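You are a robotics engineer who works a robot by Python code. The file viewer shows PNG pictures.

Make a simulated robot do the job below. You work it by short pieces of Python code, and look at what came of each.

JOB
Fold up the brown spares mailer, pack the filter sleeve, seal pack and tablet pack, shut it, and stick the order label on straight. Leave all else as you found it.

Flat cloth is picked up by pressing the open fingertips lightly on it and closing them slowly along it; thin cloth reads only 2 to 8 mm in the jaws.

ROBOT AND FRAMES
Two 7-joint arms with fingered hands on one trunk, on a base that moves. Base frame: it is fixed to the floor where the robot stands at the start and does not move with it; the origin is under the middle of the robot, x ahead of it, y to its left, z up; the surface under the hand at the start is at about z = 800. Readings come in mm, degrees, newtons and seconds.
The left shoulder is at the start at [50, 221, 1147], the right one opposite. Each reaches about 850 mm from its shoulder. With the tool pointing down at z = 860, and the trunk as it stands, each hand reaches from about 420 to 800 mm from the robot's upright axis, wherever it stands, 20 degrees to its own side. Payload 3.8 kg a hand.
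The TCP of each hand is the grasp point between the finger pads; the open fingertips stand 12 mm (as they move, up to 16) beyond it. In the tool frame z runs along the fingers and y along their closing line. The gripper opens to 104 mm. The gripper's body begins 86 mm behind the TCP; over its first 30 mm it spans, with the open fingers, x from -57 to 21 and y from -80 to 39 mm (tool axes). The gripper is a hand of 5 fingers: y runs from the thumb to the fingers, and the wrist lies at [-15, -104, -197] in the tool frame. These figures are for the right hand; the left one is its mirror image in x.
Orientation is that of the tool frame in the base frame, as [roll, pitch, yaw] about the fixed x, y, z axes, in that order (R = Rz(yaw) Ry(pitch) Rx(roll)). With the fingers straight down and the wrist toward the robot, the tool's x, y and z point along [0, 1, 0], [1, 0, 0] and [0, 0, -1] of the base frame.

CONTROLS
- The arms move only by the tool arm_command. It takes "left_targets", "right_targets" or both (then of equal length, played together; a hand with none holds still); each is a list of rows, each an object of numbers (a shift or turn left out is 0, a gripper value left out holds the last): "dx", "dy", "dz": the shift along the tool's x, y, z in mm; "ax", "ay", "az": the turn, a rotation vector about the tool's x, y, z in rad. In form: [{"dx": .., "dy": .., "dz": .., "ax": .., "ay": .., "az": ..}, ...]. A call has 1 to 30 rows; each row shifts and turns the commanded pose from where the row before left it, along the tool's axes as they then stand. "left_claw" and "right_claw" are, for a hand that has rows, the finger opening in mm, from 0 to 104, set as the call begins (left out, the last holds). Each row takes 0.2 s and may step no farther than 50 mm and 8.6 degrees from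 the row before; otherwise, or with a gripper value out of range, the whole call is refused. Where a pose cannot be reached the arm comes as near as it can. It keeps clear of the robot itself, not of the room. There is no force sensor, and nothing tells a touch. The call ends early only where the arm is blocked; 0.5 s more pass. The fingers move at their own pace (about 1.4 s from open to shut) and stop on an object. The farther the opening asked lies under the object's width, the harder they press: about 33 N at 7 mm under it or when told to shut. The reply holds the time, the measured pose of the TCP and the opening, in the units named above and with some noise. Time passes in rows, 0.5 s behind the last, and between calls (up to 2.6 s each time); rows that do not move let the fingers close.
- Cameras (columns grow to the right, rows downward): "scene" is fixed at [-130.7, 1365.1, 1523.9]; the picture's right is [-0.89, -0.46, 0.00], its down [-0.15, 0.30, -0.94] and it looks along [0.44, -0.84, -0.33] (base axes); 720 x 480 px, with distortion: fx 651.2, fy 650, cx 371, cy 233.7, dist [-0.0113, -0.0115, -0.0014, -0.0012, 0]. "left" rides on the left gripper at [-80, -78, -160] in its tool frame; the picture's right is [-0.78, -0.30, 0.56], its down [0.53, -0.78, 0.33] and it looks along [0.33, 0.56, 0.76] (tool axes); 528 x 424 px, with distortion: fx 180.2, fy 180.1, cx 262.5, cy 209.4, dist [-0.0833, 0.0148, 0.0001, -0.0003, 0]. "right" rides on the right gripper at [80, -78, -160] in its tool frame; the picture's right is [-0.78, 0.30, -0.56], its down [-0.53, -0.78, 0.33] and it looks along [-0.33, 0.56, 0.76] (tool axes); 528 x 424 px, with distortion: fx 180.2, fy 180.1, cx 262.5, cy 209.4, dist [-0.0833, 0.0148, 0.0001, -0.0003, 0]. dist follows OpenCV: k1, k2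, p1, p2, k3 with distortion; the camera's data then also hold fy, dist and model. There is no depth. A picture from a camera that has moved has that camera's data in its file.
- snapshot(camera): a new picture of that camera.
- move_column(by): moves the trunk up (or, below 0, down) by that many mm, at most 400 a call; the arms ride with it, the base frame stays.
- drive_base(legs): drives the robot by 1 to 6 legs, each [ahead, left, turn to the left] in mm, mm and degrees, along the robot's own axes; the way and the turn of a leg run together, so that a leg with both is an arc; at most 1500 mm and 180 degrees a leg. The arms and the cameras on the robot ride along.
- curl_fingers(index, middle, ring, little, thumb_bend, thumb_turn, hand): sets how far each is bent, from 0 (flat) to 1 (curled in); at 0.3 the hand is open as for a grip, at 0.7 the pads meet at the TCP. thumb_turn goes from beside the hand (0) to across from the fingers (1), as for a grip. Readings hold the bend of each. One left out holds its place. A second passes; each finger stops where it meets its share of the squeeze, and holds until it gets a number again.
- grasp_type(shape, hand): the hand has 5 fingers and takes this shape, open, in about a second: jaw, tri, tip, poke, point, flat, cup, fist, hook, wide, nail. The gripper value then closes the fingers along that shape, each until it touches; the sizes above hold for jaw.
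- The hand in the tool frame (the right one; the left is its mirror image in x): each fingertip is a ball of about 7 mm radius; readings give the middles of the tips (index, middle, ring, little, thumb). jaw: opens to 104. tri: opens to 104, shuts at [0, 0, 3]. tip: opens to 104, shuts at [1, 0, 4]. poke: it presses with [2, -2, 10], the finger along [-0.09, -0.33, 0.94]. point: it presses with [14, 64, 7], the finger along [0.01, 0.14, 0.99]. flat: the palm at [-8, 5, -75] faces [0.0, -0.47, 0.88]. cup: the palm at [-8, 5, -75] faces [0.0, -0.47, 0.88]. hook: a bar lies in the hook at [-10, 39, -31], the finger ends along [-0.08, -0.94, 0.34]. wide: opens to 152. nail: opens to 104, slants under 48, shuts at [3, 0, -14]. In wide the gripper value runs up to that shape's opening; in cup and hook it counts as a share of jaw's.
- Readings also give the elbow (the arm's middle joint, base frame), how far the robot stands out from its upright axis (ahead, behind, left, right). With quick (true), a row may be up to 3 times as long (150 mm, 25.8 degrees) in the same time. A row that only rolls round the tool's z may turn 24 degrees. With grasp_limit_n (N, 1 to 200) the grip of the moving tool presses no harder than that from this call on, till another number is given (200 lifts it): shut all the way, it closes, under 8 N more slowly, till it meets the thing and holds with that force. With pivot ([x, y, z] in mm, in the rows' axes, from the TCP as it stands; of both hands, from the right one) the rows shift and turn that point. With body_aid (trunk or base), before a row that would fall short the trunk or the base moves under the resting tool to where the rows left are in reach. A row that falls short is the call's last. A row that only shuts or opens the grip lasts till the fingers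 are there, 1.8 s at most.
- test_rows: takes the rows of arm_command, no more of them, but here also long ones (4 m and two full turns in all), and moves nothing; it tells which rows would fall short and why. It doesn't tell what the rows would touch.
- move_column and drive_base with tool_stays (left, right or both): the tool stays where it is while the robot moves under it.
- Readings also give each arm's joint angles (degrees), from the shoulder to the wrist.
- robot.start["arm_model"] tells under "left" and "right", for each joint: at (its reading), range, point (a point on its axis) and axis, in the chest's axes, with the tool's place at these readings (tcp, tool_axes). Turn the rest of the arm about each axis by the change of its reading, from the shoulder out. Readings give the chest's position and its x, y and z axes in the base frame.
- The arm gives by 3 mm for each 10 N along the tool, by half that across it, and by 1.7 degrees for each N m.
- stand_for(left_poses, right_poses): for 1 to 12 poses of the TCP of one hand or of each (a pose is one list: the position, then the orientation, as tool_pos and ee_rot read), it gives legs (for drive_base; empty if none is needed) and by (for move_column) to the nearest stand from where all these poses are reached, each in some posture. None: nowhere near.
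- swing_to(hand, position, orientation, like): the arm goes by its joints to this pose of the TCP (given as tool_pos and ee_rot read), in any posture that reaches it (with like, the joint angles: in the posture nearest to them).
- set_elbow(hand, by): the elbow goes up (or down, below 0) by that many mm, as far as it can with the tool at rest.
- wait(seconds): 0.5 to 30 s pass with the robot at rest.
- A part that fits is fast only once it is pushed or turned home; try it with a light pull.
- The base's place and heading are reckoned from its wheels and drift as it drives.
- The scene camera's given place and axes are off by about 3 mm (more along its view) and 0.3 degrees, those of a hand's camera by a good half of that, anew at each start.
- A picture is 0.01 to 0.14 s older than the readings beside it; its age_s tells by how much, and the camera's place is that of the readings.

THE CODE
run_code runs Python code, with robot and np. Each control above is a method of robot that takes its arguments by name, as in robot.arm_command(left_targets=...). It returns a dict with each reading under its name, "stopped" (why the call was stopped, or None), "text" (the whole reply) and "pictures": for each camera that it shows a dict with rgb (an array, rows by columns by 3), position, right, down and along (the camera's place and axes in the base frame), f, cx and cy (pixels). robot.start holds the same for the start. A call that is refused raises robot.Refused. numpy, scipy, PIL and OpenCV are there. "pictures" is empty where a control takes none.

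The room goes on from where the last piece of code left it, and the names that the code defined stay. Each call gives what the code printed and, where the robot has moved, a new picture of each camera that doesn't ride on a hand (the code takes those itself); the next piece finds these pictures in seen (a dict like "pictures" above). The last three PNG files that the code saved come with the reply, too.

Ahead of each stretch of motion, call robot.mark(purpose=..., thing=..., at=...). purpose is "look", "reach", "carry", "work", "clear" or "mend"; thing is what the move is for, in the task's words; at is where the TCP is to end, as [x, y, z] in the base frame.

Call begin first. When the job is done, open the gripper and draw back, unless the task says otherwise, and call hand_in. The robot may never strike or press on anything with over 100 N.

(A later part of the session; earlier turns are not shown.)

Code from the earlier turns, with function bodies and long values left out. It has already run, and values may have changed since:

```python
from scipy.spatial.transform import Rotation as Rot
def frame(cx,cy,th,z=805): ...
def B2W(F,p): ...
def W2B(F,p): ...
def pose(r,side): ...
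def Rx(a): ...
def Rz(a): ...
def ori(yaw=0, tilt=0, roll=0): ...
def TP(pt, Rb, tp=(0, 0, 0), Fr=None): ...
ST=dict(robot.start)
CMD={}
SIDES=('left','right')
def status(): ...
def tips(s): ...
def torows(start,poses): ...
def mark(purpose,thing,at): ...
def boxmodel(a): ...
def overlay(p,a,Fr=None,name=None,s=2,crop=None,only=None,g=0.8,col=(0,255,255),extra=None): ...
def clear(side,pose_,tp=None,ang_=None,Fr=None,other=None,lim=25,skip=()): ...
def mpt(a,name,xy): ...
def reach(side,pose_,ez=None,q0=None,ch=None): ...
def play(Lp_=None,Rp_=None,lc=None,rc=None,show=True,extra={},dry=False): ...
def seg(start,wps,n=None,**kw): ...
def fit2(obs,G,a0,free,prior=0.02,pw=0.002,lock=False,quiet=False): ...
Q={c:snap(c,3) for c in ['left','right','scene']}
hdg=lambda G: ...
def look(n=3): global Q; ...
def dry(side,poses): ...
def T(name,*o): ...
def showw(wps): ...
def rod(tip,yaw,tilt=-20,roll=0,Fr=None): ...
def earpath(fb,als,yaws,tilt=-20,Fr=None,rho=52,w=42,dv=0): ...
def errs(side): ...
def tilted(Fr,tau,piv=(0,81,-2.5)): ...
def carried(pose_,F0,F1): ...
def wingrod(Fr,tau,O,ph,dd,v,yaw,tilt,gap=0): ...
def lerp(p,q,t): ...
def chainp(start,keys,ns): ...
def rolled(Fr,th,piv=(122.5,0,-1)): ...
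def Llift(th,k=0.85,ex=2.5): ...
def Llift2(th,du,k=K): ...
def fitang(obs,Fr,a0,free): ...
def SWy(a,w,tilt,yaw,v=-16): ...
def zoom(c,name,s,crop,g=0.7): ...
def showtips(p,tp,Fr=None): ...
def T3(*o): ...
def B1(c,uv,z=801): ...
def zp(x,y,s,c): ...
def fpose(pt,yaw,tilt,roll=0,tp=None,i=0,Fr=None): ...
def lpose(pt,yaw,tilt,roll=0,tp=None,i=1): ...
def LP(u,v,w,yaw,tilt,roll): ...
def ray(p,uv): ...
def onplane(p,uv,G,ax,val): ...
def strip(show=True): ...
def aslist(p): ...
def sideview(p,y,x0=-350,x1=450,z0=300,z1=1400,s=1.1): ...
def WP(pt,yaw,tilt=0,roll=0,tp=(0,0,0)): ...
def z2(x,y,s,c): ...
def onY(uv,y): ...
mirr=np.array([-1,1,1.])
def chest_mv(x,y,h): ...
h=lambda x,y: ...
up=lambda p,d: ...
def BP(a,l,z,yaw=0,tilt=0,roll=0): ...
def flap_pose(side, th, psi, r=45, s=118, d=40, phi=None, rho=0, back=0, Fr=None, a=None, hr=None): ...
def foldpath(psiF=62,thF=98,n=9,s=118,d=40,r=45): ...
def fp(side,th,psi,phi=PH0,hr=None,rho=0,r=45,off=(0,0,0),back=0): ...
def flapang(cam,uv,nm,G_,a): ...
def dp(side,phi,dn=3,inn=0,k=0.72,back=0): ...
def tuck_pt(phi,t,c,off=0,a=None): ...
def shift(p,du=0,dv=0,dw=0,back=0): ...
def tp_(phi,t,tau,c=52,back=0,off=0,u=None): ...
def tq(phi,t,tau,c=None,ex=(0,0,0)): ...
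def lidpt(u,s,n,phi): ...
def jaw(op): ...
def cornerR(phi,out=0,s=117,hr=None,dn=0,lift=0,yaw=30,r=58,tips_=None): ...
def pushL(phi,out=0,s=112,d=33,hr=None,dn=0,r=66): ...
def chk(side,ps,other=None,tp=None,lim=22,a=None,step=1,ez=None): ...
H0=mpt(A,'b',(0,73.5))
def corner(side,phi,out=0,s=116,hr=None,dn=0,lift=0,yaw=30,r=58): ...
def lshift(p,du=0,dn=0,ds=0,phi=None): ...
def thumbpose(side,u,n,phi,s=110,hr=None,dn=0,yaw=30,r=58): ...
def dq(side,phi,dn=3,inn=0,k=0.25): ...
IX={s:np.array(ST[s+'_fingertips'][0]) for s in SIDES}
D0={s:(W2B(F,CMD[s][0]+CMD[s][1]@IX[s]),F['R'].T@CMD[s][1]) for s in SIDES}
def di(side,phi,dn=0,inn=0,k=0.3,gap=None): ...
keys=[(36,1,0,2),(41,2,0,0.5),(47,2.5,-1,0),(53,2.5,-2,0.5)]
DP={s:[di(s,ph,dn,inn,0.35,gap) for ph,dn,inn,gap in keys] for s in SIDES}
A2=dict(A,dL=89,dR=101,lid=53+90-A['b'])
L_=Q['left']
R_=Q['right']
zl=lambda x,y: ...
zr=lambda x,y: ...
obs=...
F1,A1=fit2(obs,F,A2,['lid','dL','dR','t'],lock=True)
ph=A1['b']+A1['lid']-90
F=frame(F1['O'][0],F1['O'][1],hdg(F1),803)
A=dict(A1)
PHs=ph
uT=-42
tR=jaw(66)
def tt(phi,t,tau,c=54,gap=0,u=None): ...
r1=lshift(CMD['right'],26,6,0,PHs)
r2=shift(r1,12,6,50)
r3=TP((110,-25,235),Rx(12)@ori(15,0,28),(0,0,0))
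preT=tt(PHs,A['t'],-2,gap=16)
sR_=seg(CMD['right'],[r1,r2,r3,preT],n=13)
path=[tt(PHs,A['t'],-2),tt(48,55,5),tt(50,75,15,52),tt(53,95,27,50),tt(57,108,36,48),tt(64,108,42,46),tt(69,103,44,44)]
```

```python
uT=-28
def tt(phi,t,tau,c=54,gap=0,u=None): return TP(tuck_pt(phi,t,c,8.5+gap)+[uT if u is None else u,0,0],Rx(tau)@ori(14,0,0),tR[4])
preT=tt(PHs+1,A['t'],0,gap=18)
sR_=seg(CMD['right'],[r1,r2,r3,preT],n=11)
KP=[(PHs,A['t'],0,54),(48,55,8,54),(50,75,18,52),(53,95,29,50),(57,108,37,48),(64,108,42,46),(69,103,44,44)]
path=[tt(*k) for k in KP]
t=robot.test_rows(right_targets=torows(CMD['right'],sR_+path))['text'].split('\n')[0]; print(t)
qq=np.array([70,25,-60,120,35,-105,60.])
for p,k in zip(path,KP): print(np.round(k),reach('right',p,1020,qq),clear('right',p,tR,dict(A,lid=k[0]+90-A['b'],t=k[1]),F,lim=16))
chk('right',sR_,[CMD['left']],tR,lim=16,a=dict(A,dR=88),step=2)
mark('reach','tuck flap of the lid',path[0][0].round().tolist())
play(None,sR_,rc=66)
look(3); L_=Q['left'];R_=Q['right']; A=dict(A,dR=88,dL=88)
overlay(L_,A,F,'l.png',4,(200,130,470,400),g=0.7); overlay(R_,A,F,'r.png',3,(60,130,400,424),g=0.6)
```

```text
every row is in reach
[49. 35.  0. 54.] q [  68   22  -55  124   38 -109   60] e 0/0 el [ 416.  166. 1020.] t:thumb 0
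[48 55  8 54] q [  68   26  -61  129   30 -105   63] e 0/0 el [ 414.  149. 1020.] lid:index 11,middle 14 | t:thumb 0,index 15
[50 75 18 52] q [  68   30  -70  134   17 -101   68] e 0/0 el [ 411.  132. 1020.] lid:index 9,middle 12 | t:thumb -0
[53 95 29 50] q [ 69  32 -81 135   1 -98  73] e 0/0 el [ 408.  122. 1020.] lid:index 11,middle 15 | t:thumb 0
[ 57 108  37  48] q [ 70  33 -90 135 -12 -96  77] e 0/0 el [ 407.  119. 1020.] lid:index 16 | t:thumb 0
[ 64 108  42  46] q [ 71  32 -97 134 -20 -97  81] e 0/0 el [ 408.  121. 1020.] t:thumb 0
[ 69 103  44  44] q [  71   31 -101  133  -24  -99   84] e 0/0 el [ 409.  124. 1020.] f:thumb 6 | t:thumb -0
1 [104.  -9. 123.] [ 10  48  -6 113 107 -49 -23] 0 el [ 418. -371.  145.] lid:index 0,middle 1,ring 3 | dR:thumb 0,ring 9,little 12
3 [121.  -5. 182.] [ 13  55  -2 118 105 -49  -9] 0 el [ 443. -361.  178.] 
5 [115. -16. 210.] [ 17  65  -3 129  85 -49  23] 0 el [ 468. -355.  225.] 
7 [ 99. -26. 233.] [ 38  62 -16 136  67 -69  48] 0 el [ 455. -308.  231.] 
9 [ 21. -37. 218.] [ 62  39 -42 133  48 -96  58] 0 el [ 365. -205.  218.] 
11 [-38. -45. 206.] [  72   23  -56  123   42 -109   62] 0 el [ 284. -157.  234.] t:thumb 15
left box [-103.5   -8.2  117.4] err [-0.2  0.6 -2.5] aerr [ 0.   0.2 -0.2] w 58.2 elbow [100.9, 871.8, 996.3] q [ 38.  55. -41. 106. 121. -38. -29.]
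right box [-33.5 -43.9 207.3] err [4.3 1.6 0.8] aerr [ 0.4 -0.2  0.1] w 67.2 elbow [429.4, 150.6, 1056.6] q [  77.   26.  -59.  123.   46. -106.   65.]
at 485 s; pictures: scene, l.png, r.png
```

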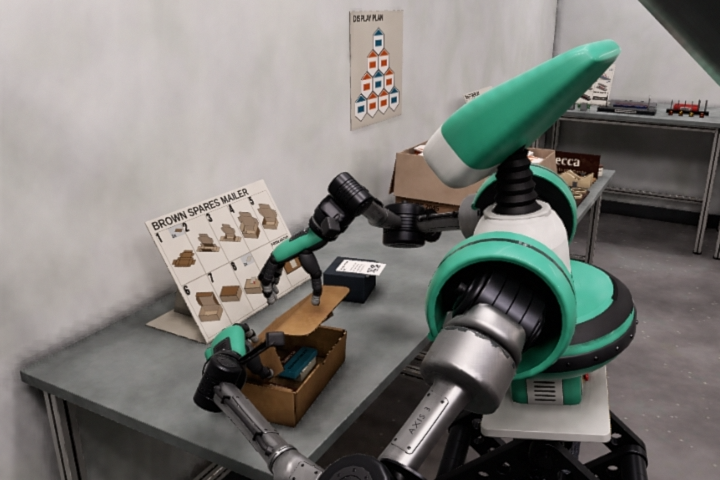

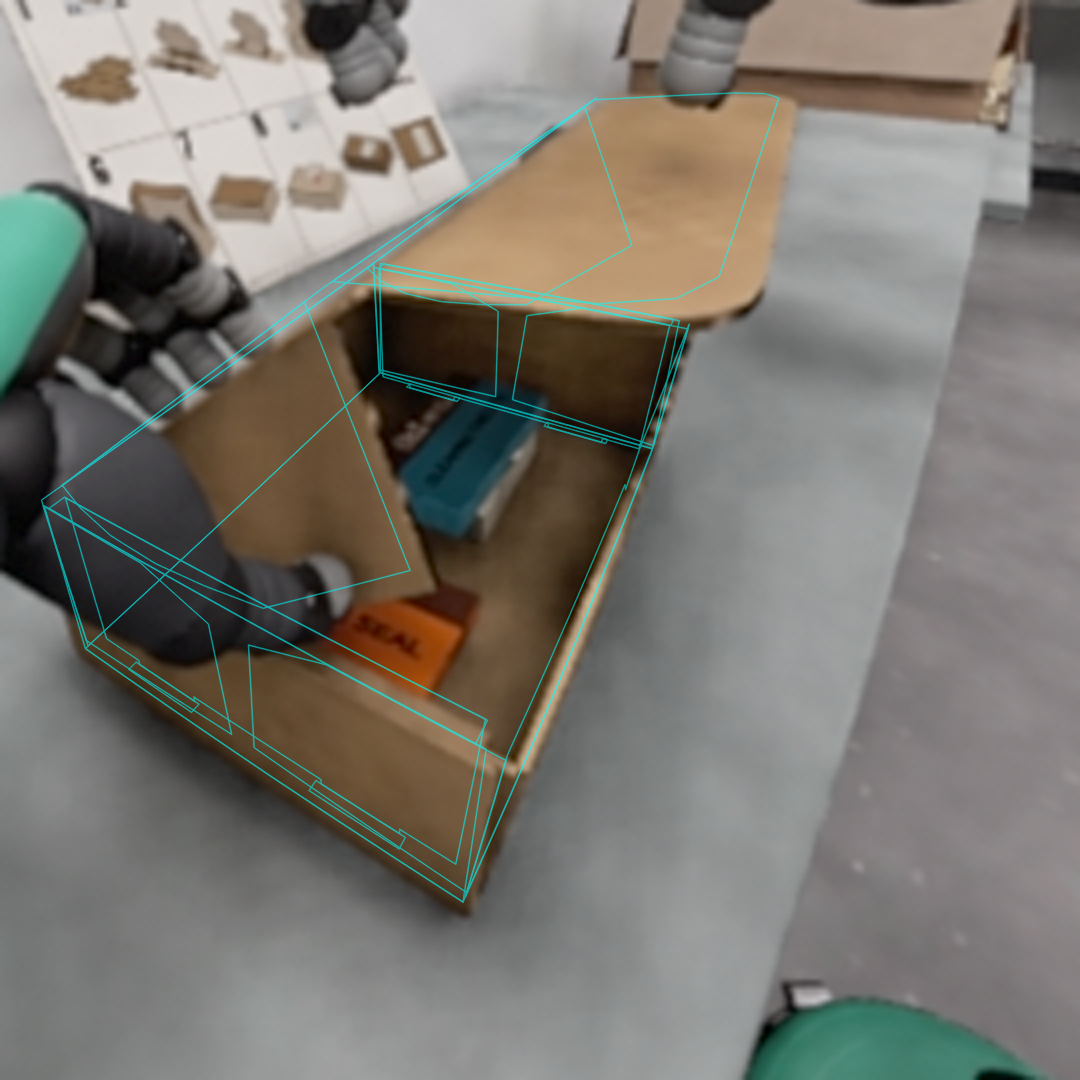

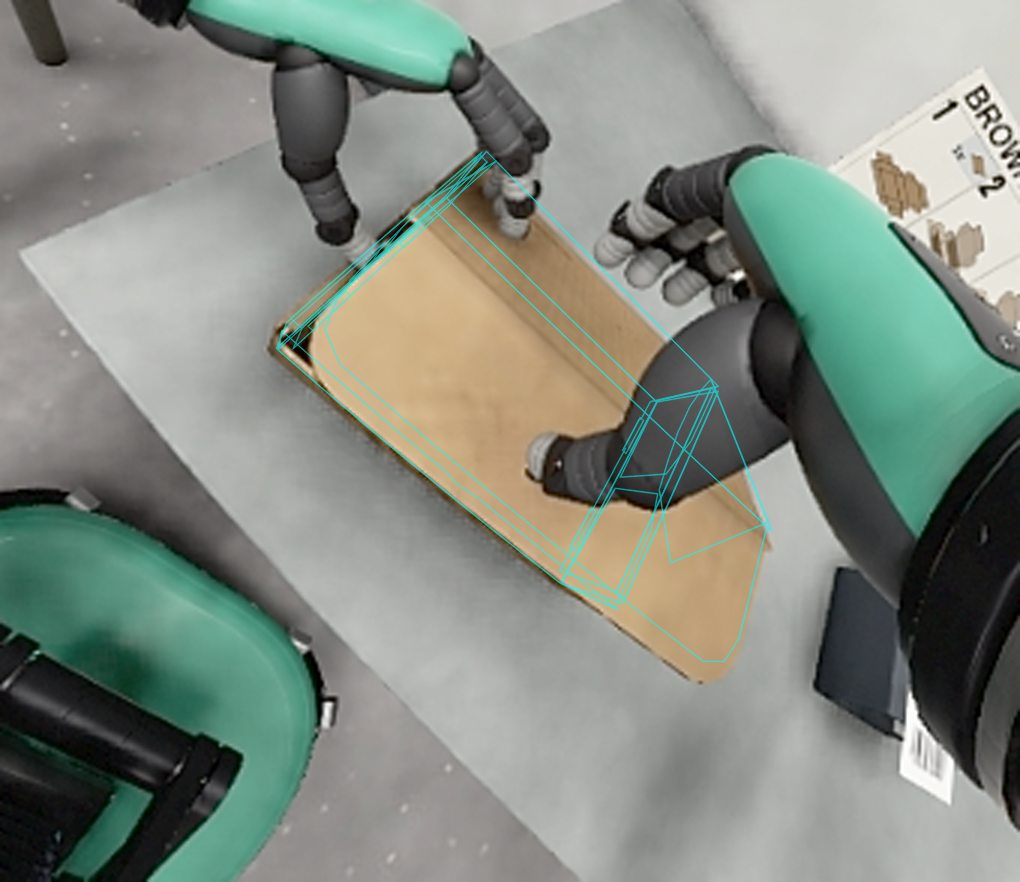

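```python
zr=lambda x,y:z2(x,y,3,(60,130))
obs=[(L_,zl(522,775),'f',(-120,73.5)),(L_,zl(470,918),'base',(-123,-80,-1.5)),(L_,zl(362,290),'lid',(-111,152)),(L_,zl(437,590),'dL',(126,63)),(L_,zl(606,99),'lid',(111,152)),(L_,zl(72,645),'base',(-123,80,-1.5)),(L_,zl(797,105),'t',(92,68)),
(R_,zr(268,348),'f',(-120,73.5)),(R_,zr(410,215),'lid',(-111,152)),(R_,zr(772,550),'lid',(111,152)),(R_,zr(700,683),'t',(92,68)),(R_,zr(480,155),'b',(-120,73.5))]
F1,A1=fit2(obs,F,A,['lid','t','dL'],lock=False); ph=A1['b']+A1['lid']-90; print(hdg(F1),W2B(F,F1['O']).round(1),ph,np.degrees(Rot.from_matrix(F['R'].T@F1['R']).as_rotvec()).round(1))
print('E',W2B(F,B2W(F1,mpt(A1,'lid',(-28,152)))).round(1),'tip',W2B(F,B2W(F1,mpt(A1,'t',(-28,68)))).round(1),'hinge',W2B(F,B2W(F1,mpt(A1,'lid',(-28,0)))).round(1))
print(tips('right').round(1)); print(tips('left').round(1))
```

```text
O [525.2 473.7 802.9] rot [ 0.8 -3.8  1. ] {'lid': 49.4, 't': 35.8, 'dL': 84.8} res [ 2.5  0.5 -0.4  0.3  0.7  0.2 -0.5 -0.4  1.2 -0.7  1.3  0.4  0.3 -0.2  1.9 -1.4  0.4  0.4 -0.4 -2.2 -0.2 -0.5  0.8 -1.3]
11.76597385239269 [-0.2  1.  -0.1] 46.72894357451045 [3.9 0.1 1. ]
E [-27.3 -40.1 175.2] tip [ -26.2 -107.9  179.4] hinge [-29.4  77.4  78.7]
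[[-49.   -7.2 203.4]
 [-32.1  -2.2 203.4]
 [-16.1   1.9 208.4]
 [ -3.4   7.5 219.9]
 [-22.9 -83.7 203.8]]
[[ -78.6   13.3  135.8]
 [ -87.4   23.7  124.6]
 [ -99.6   32.6  116.5]
 [-114.    44.7  117.5]
 [-121.2  -35.3   96.9]]
at 485 s; pictures: none, as the robot has not moved
```

```python
A=dict(A,lid=48+90-A['b'],t=55,dL=87,dR=87)
tB=jaw(92)*mirr
RbB=Rx(-2)@ori(-32,0,-60)
def blk(dv=0,du=0,dw=0,w=55): 
    u=-136-(RbB@(tB[4]-tB[0]))[0]
    return TP((u+du,89.5+dv,w+dw),RbB,tB[0])
p=blk(); print(W2B(F,p[0]+tB@p[1].T).round(0).tolist(),reach('left',p,1020),clear('left',p,tB,A,F,lim=14))
b1=lshift(CMD['left'],-20,10,0,48); b2=TP((-100,70,135),Rx(15)@ori(-31,0,-59),tB[0]); b3=blk(14,-8,32)
sL_=seg(CMD['left'],[b1,b2,b3,blk(6)],n=7)
chk('left',sL_,None,tB,lim=14); print(dry('left',sL_))
mark('work','tuck flap of the lid',path[-1][0].round().tolist())
c0=TP((uT,-90,188),Rx(1)@ori(14,0,0),tR[4])
play(None,[lerp(CMD['right'],c0,.6),c0,lerp(c0,path[1],.5),path[1]])
look(2); overlay(Q['left'],A,F,'l.png',4,(200,130,470,400),g=0.7)
```

```text
[[-76.0, 90.0, 55.0], [-83.0, 93.0, 40.0], [-93.0, 100.0, 27.0], [-112.0, 110.0, 22.0], [-136.0, 1.0, 53.0]] q [ 65  41 -71  69 137 -57 -16] e 0/0 el [ 204.  836. 1020.] fL:thumb 10 | b:index 0,middle 5,ring 12 | bL:thumb 9 | lid:index 10 | sL:thumb 6 | iL:thumb 13
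1 [-122.   -3.  127.] [ 38  56 -39 105 124 -41 -31] 0 el [-473. -346.  197.] 
2 [-127.   11.  125.] [ 44  54 -42  99 123 -46 -24] 0 el [-466. -328.  199.] 
3 [-131.   24.  122.] [ 49  51 -45  93 122 -51 -17] 0 el [-456. -309.  201.] 
4 [-129.   38.  112.] [ 53  47 -48  85 122 -56 -13] 0 el [-441. -287.  200.] 
5 [-122.   52.   96.] [ 57  41 -51  76 122 -61  -9] 0 el [-420. -264.  197.] b:middle 13 | lid:middle 13
6 [-114.   59.   73.] [ 58  37 -53  68 122 -64  -9] 0 el [-401. -250.  192.] b:index 11 | lid:index 11 | sL:thumb 11 | rL:thumb 11
7 [-109.   54.   53.] [ 56  36 -53  67 122 -63 -11] 0 el [-397. -253.  185.] fL:thumb 13 | b:index 6,middle 11 | bL:thumb 8 | sL:thumb 6 | iL:thumb 13
every row is in reach
left box [-104.5   -7.8  118.1] err [-1.2  1.  -1.8] aerr [ 0.   0.2 -0.2] w 58.2 elbow [99.9, 868.2, 998.2] q [ 38.  55. -41. 106. 121. -38. -29.]
right box [-35.1 -46.4 180. ] err [2.7 0.4 0.3] aerr [ 0.2  0.1 -0.2] w 67.9 elbow [424.1, 138.7, 1039.6] q [  74.   29.  -65.  129.   34. -103.   68.]
at 487 s; pictures: scene, l.png
```

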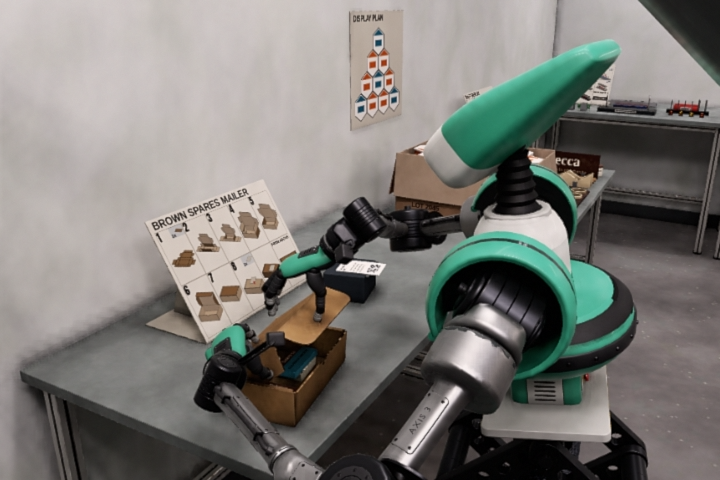

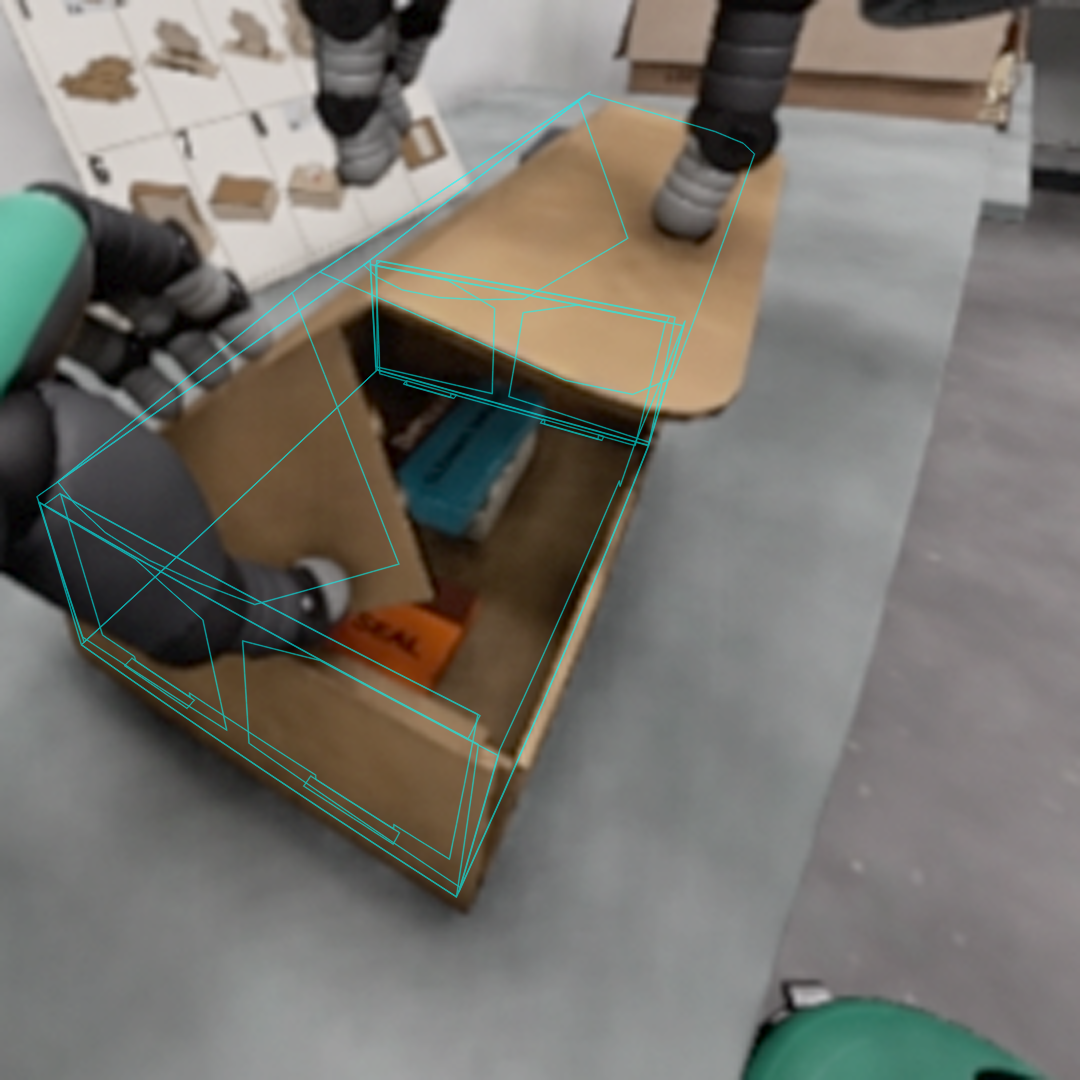

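```python
mark('reach','back wall of the mailer',blk()[0].round().tolist())
play(sL_,None,lc=92)
print(tips('left').round(1))
look(3); L_=Q['left'];R_=Q['right']
overlay(L_,A,F,'l.png',3,(200,130,528,424),g=0.7); overlay(R_,A,F,'r.png',3,(60,130,400,424),g=0.6); zoom('scene','s.png',6,(170,250,360,440),0.6)
```

```text
left box [-109.1   54.    54.8] err [0.1 0.4 1.9] aerr [ 0.4  0.  -0.1] w 94.3 elbow [202.3, 815.2, 990.2] q [ 56.  35. -53.  67. 122. -64. -11.]
right box [-34.7 -46.3 180. ] err [3.2 0.5 0.3] aerr [ 0.2  0.1 -0.2] w 64.9 elbow [424.0, 137.7, 1044.6] q [  74.   29.  -65.  129.   34. -102.   68.]
[[ -75.3   96.    56.8]
 [ -82.8   99.3   41.7]
 [ -91.4  105.7   30. ]
 [-111.4  117.7   24.9]
 [-135.8    7.1   54.2]]
at 489 s; pictures: scene, l.png, r.png, s.png
```

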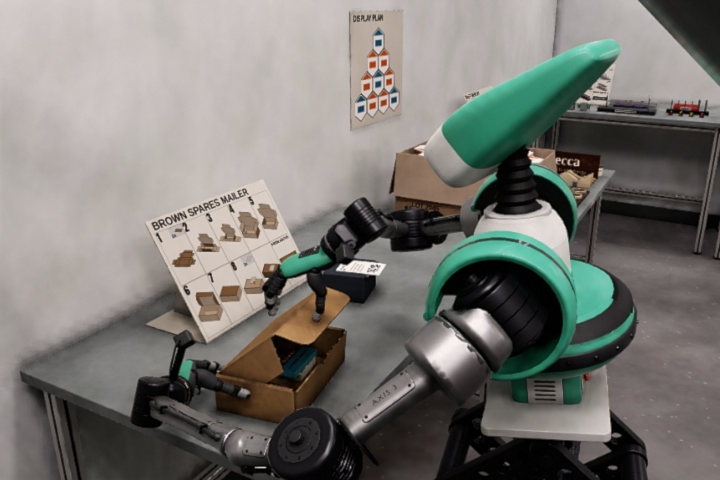

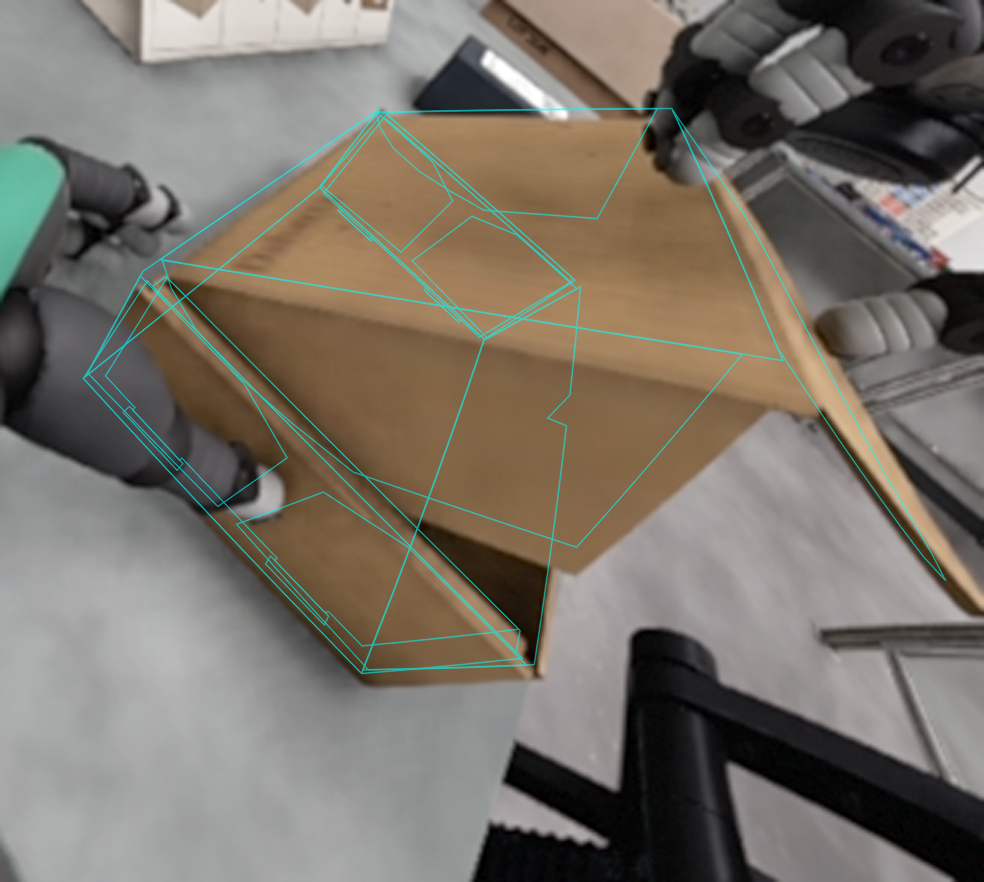

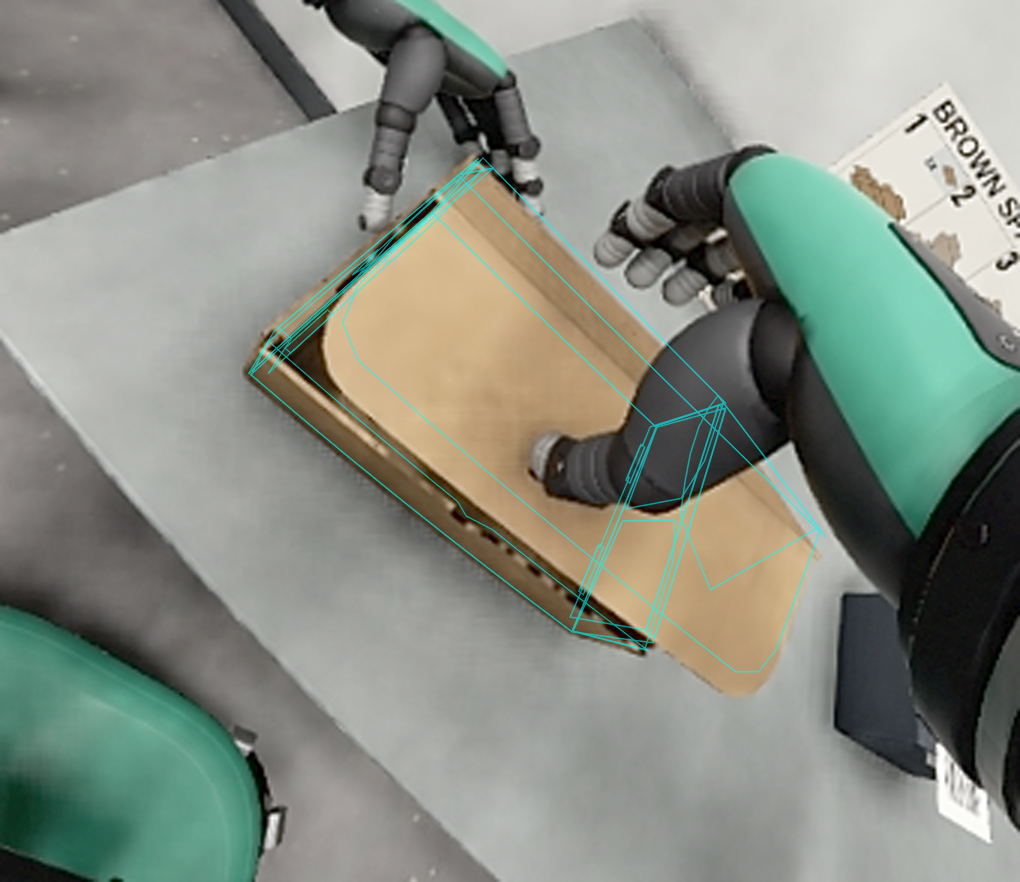

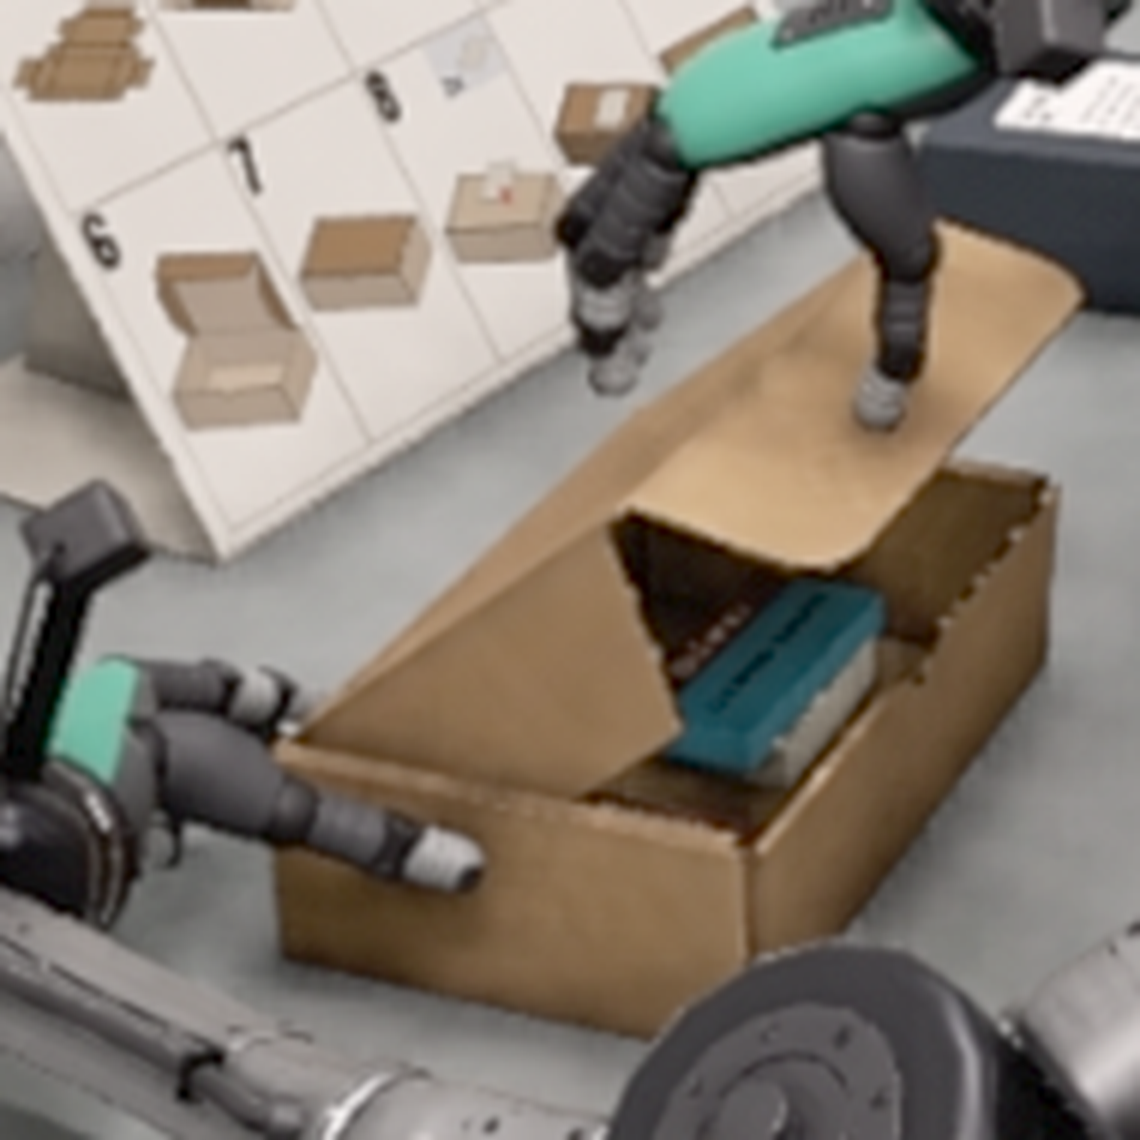

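```python
import inspect
look(300)
print(Q.keys())
status()
```

```text
dict_keys(['left', 'right', 'scene'])
left box [-109.1   54.    54.8] err [0.1 0.4 1.9] aerr [ 0.4  0.  -0.1] w 94.3 elbow [202.3, 815.2, 990.2] q [ 56.  35. -53.  67. 122. -64. -11.]
right box [-34.7 -46.3 180. ] err [3.2 0.5 0.3] aerr [ 0.2  0.1 -0.2] w 64.9 elbow [424.0, 137.7, 1044.6] q [  74.   29.  -65.  129.   34. -102.   68.]
at 489 s; pictures: none, as the robot has not moved
```

```python
print(A)
print(F)
overlay(Q['scene'],A,F,'s.png',s=5,crop=(300,170,500,330))
overlay(Q['left'],A,F,'l.png',s=2)
overlay(Q['right'],A,F,'r.png',s=2)
```

```text
{'b': 87.3, 'lid': 50.7, 'dL': 87, 'dR': 87, 't': 55, 'f': 86.5, 'fL': 90, 'sL': 90, 'sR': 90, 'bL': 90, 'bR': 90, 'rL': 180, 'fR': 90, 'rR': 180}
{'O': array([524.3, 473.4, 803. ]), 'R': array([[ 0.2,  1. ,  0. ],
       [-1. ,  0.2,  0. ],
       [ 0. ,  0. ,  1. ]])}
at 489 s; pictures: s.png, l.png, r.png
```

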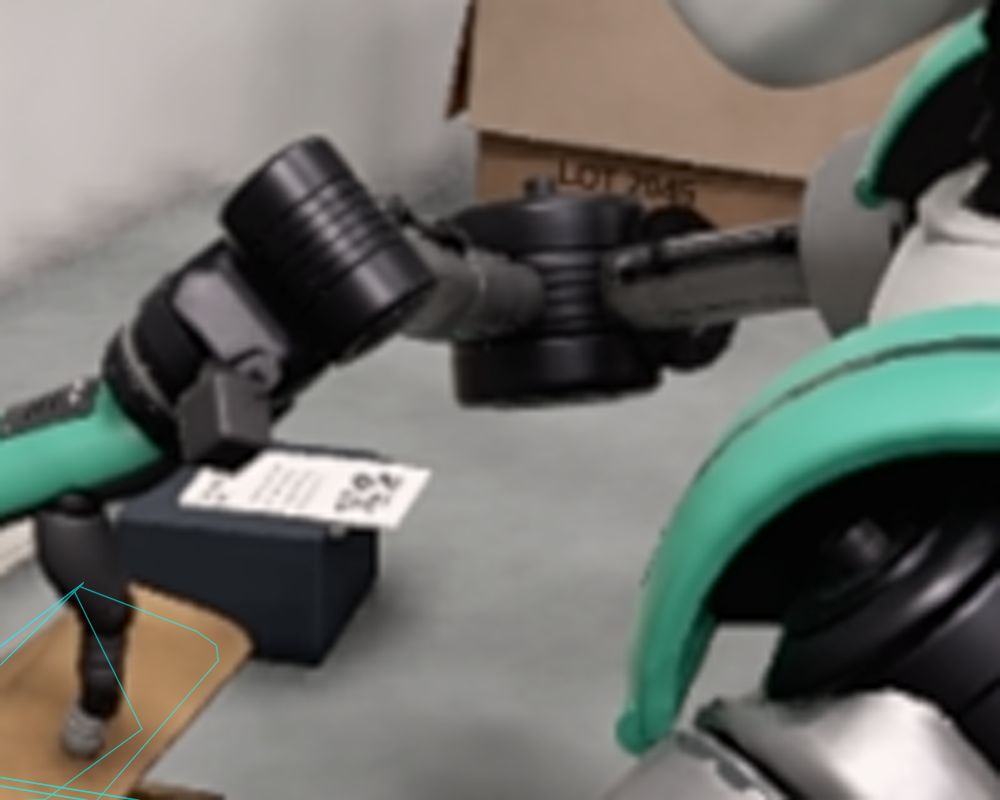

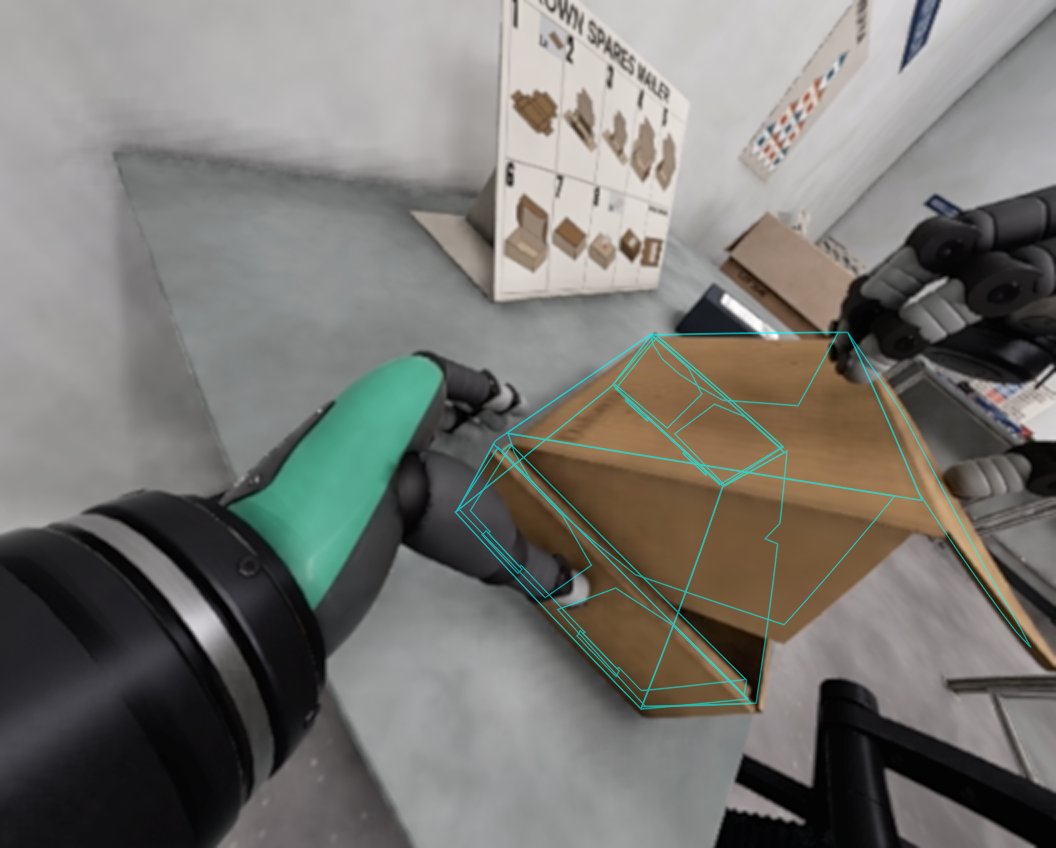

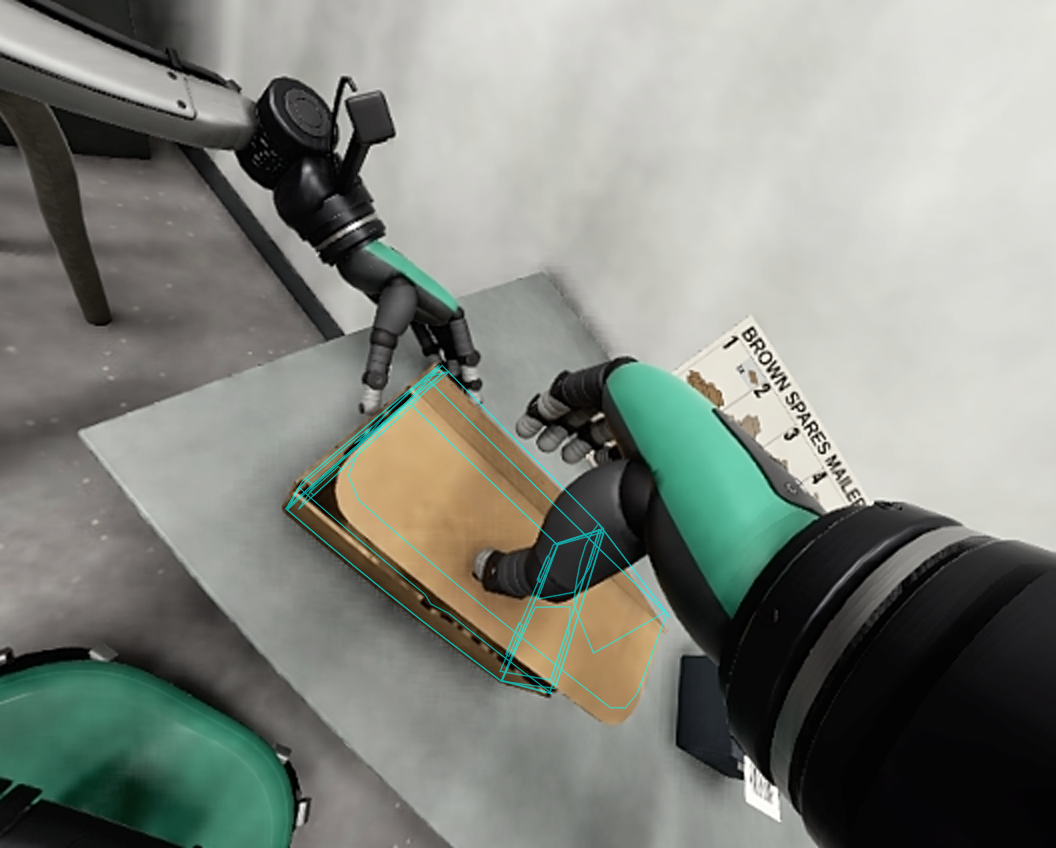

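```python
zoom(Q['left'],'l.png',4,(220,140,528,380),0.7)
zoom(Q['right'],'r.png',5,(130,160,350,380),0.7)
overlay(Q['scene'],A,F,'s.png',s=5,crop=(190,260,390,420))
m=boxmodel(A)
print(type(m), list(m.keys()) if isinstance(m,dict) else len(m))
for k in m: print(k, m[k] if not isinstance(m[k],tuple) else [np.round(x,1) if hasattr(x,'shape') and x.size<40 else '...' for x in m[k]])
```

```text
Traceback (most recent call last):
  File "code375", line 1, in <module>
    zoom(Q['left'],'l.png',4,(220,140,528,380),0.7)
    ~~~~^^^^^^^^^^^^^^^^^^^^^^^^^^^^^^^^^^^^^^^^^^^
  File "code220", line 2, in zoom
    def zoom(c,name,s,crop,g=0.7): save(gam(Q[c]['rgb'],g),name,s,crop)
                                            ~^^^
TypeError: unhashable type: 'dict'
at 489 s; pictures: none, as the robot has not moved
```

```python
zoom('left','l.png',4,(220,140,528,380),0.7)
zoom('right','r.png',5,(130,160,350,380),0.7)
overlay(Q['scene'],A,F,'s.png',s=5,crop=(190,260,390,420))
m=boxmodel(A)
print(type(m), list(m.keys()) if isinstance(m,dict) else len(m))
for k in m:
    v=m[k]
    print(k, type(v), [getattr(x,'shape',x) for x in v] if isinstance(v,(tuple,list)) else getattr(v,'shape',v))
```

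```text
<class 'tuple'> 2
Traceback (most recent call last):
  File "code376", line 7, in <module>
    v=m[k]
      ~^^^
TypeError: tuple indices must be integers or slices, not dict
at 489 s; pictures: l.png, r.png, s.png
```

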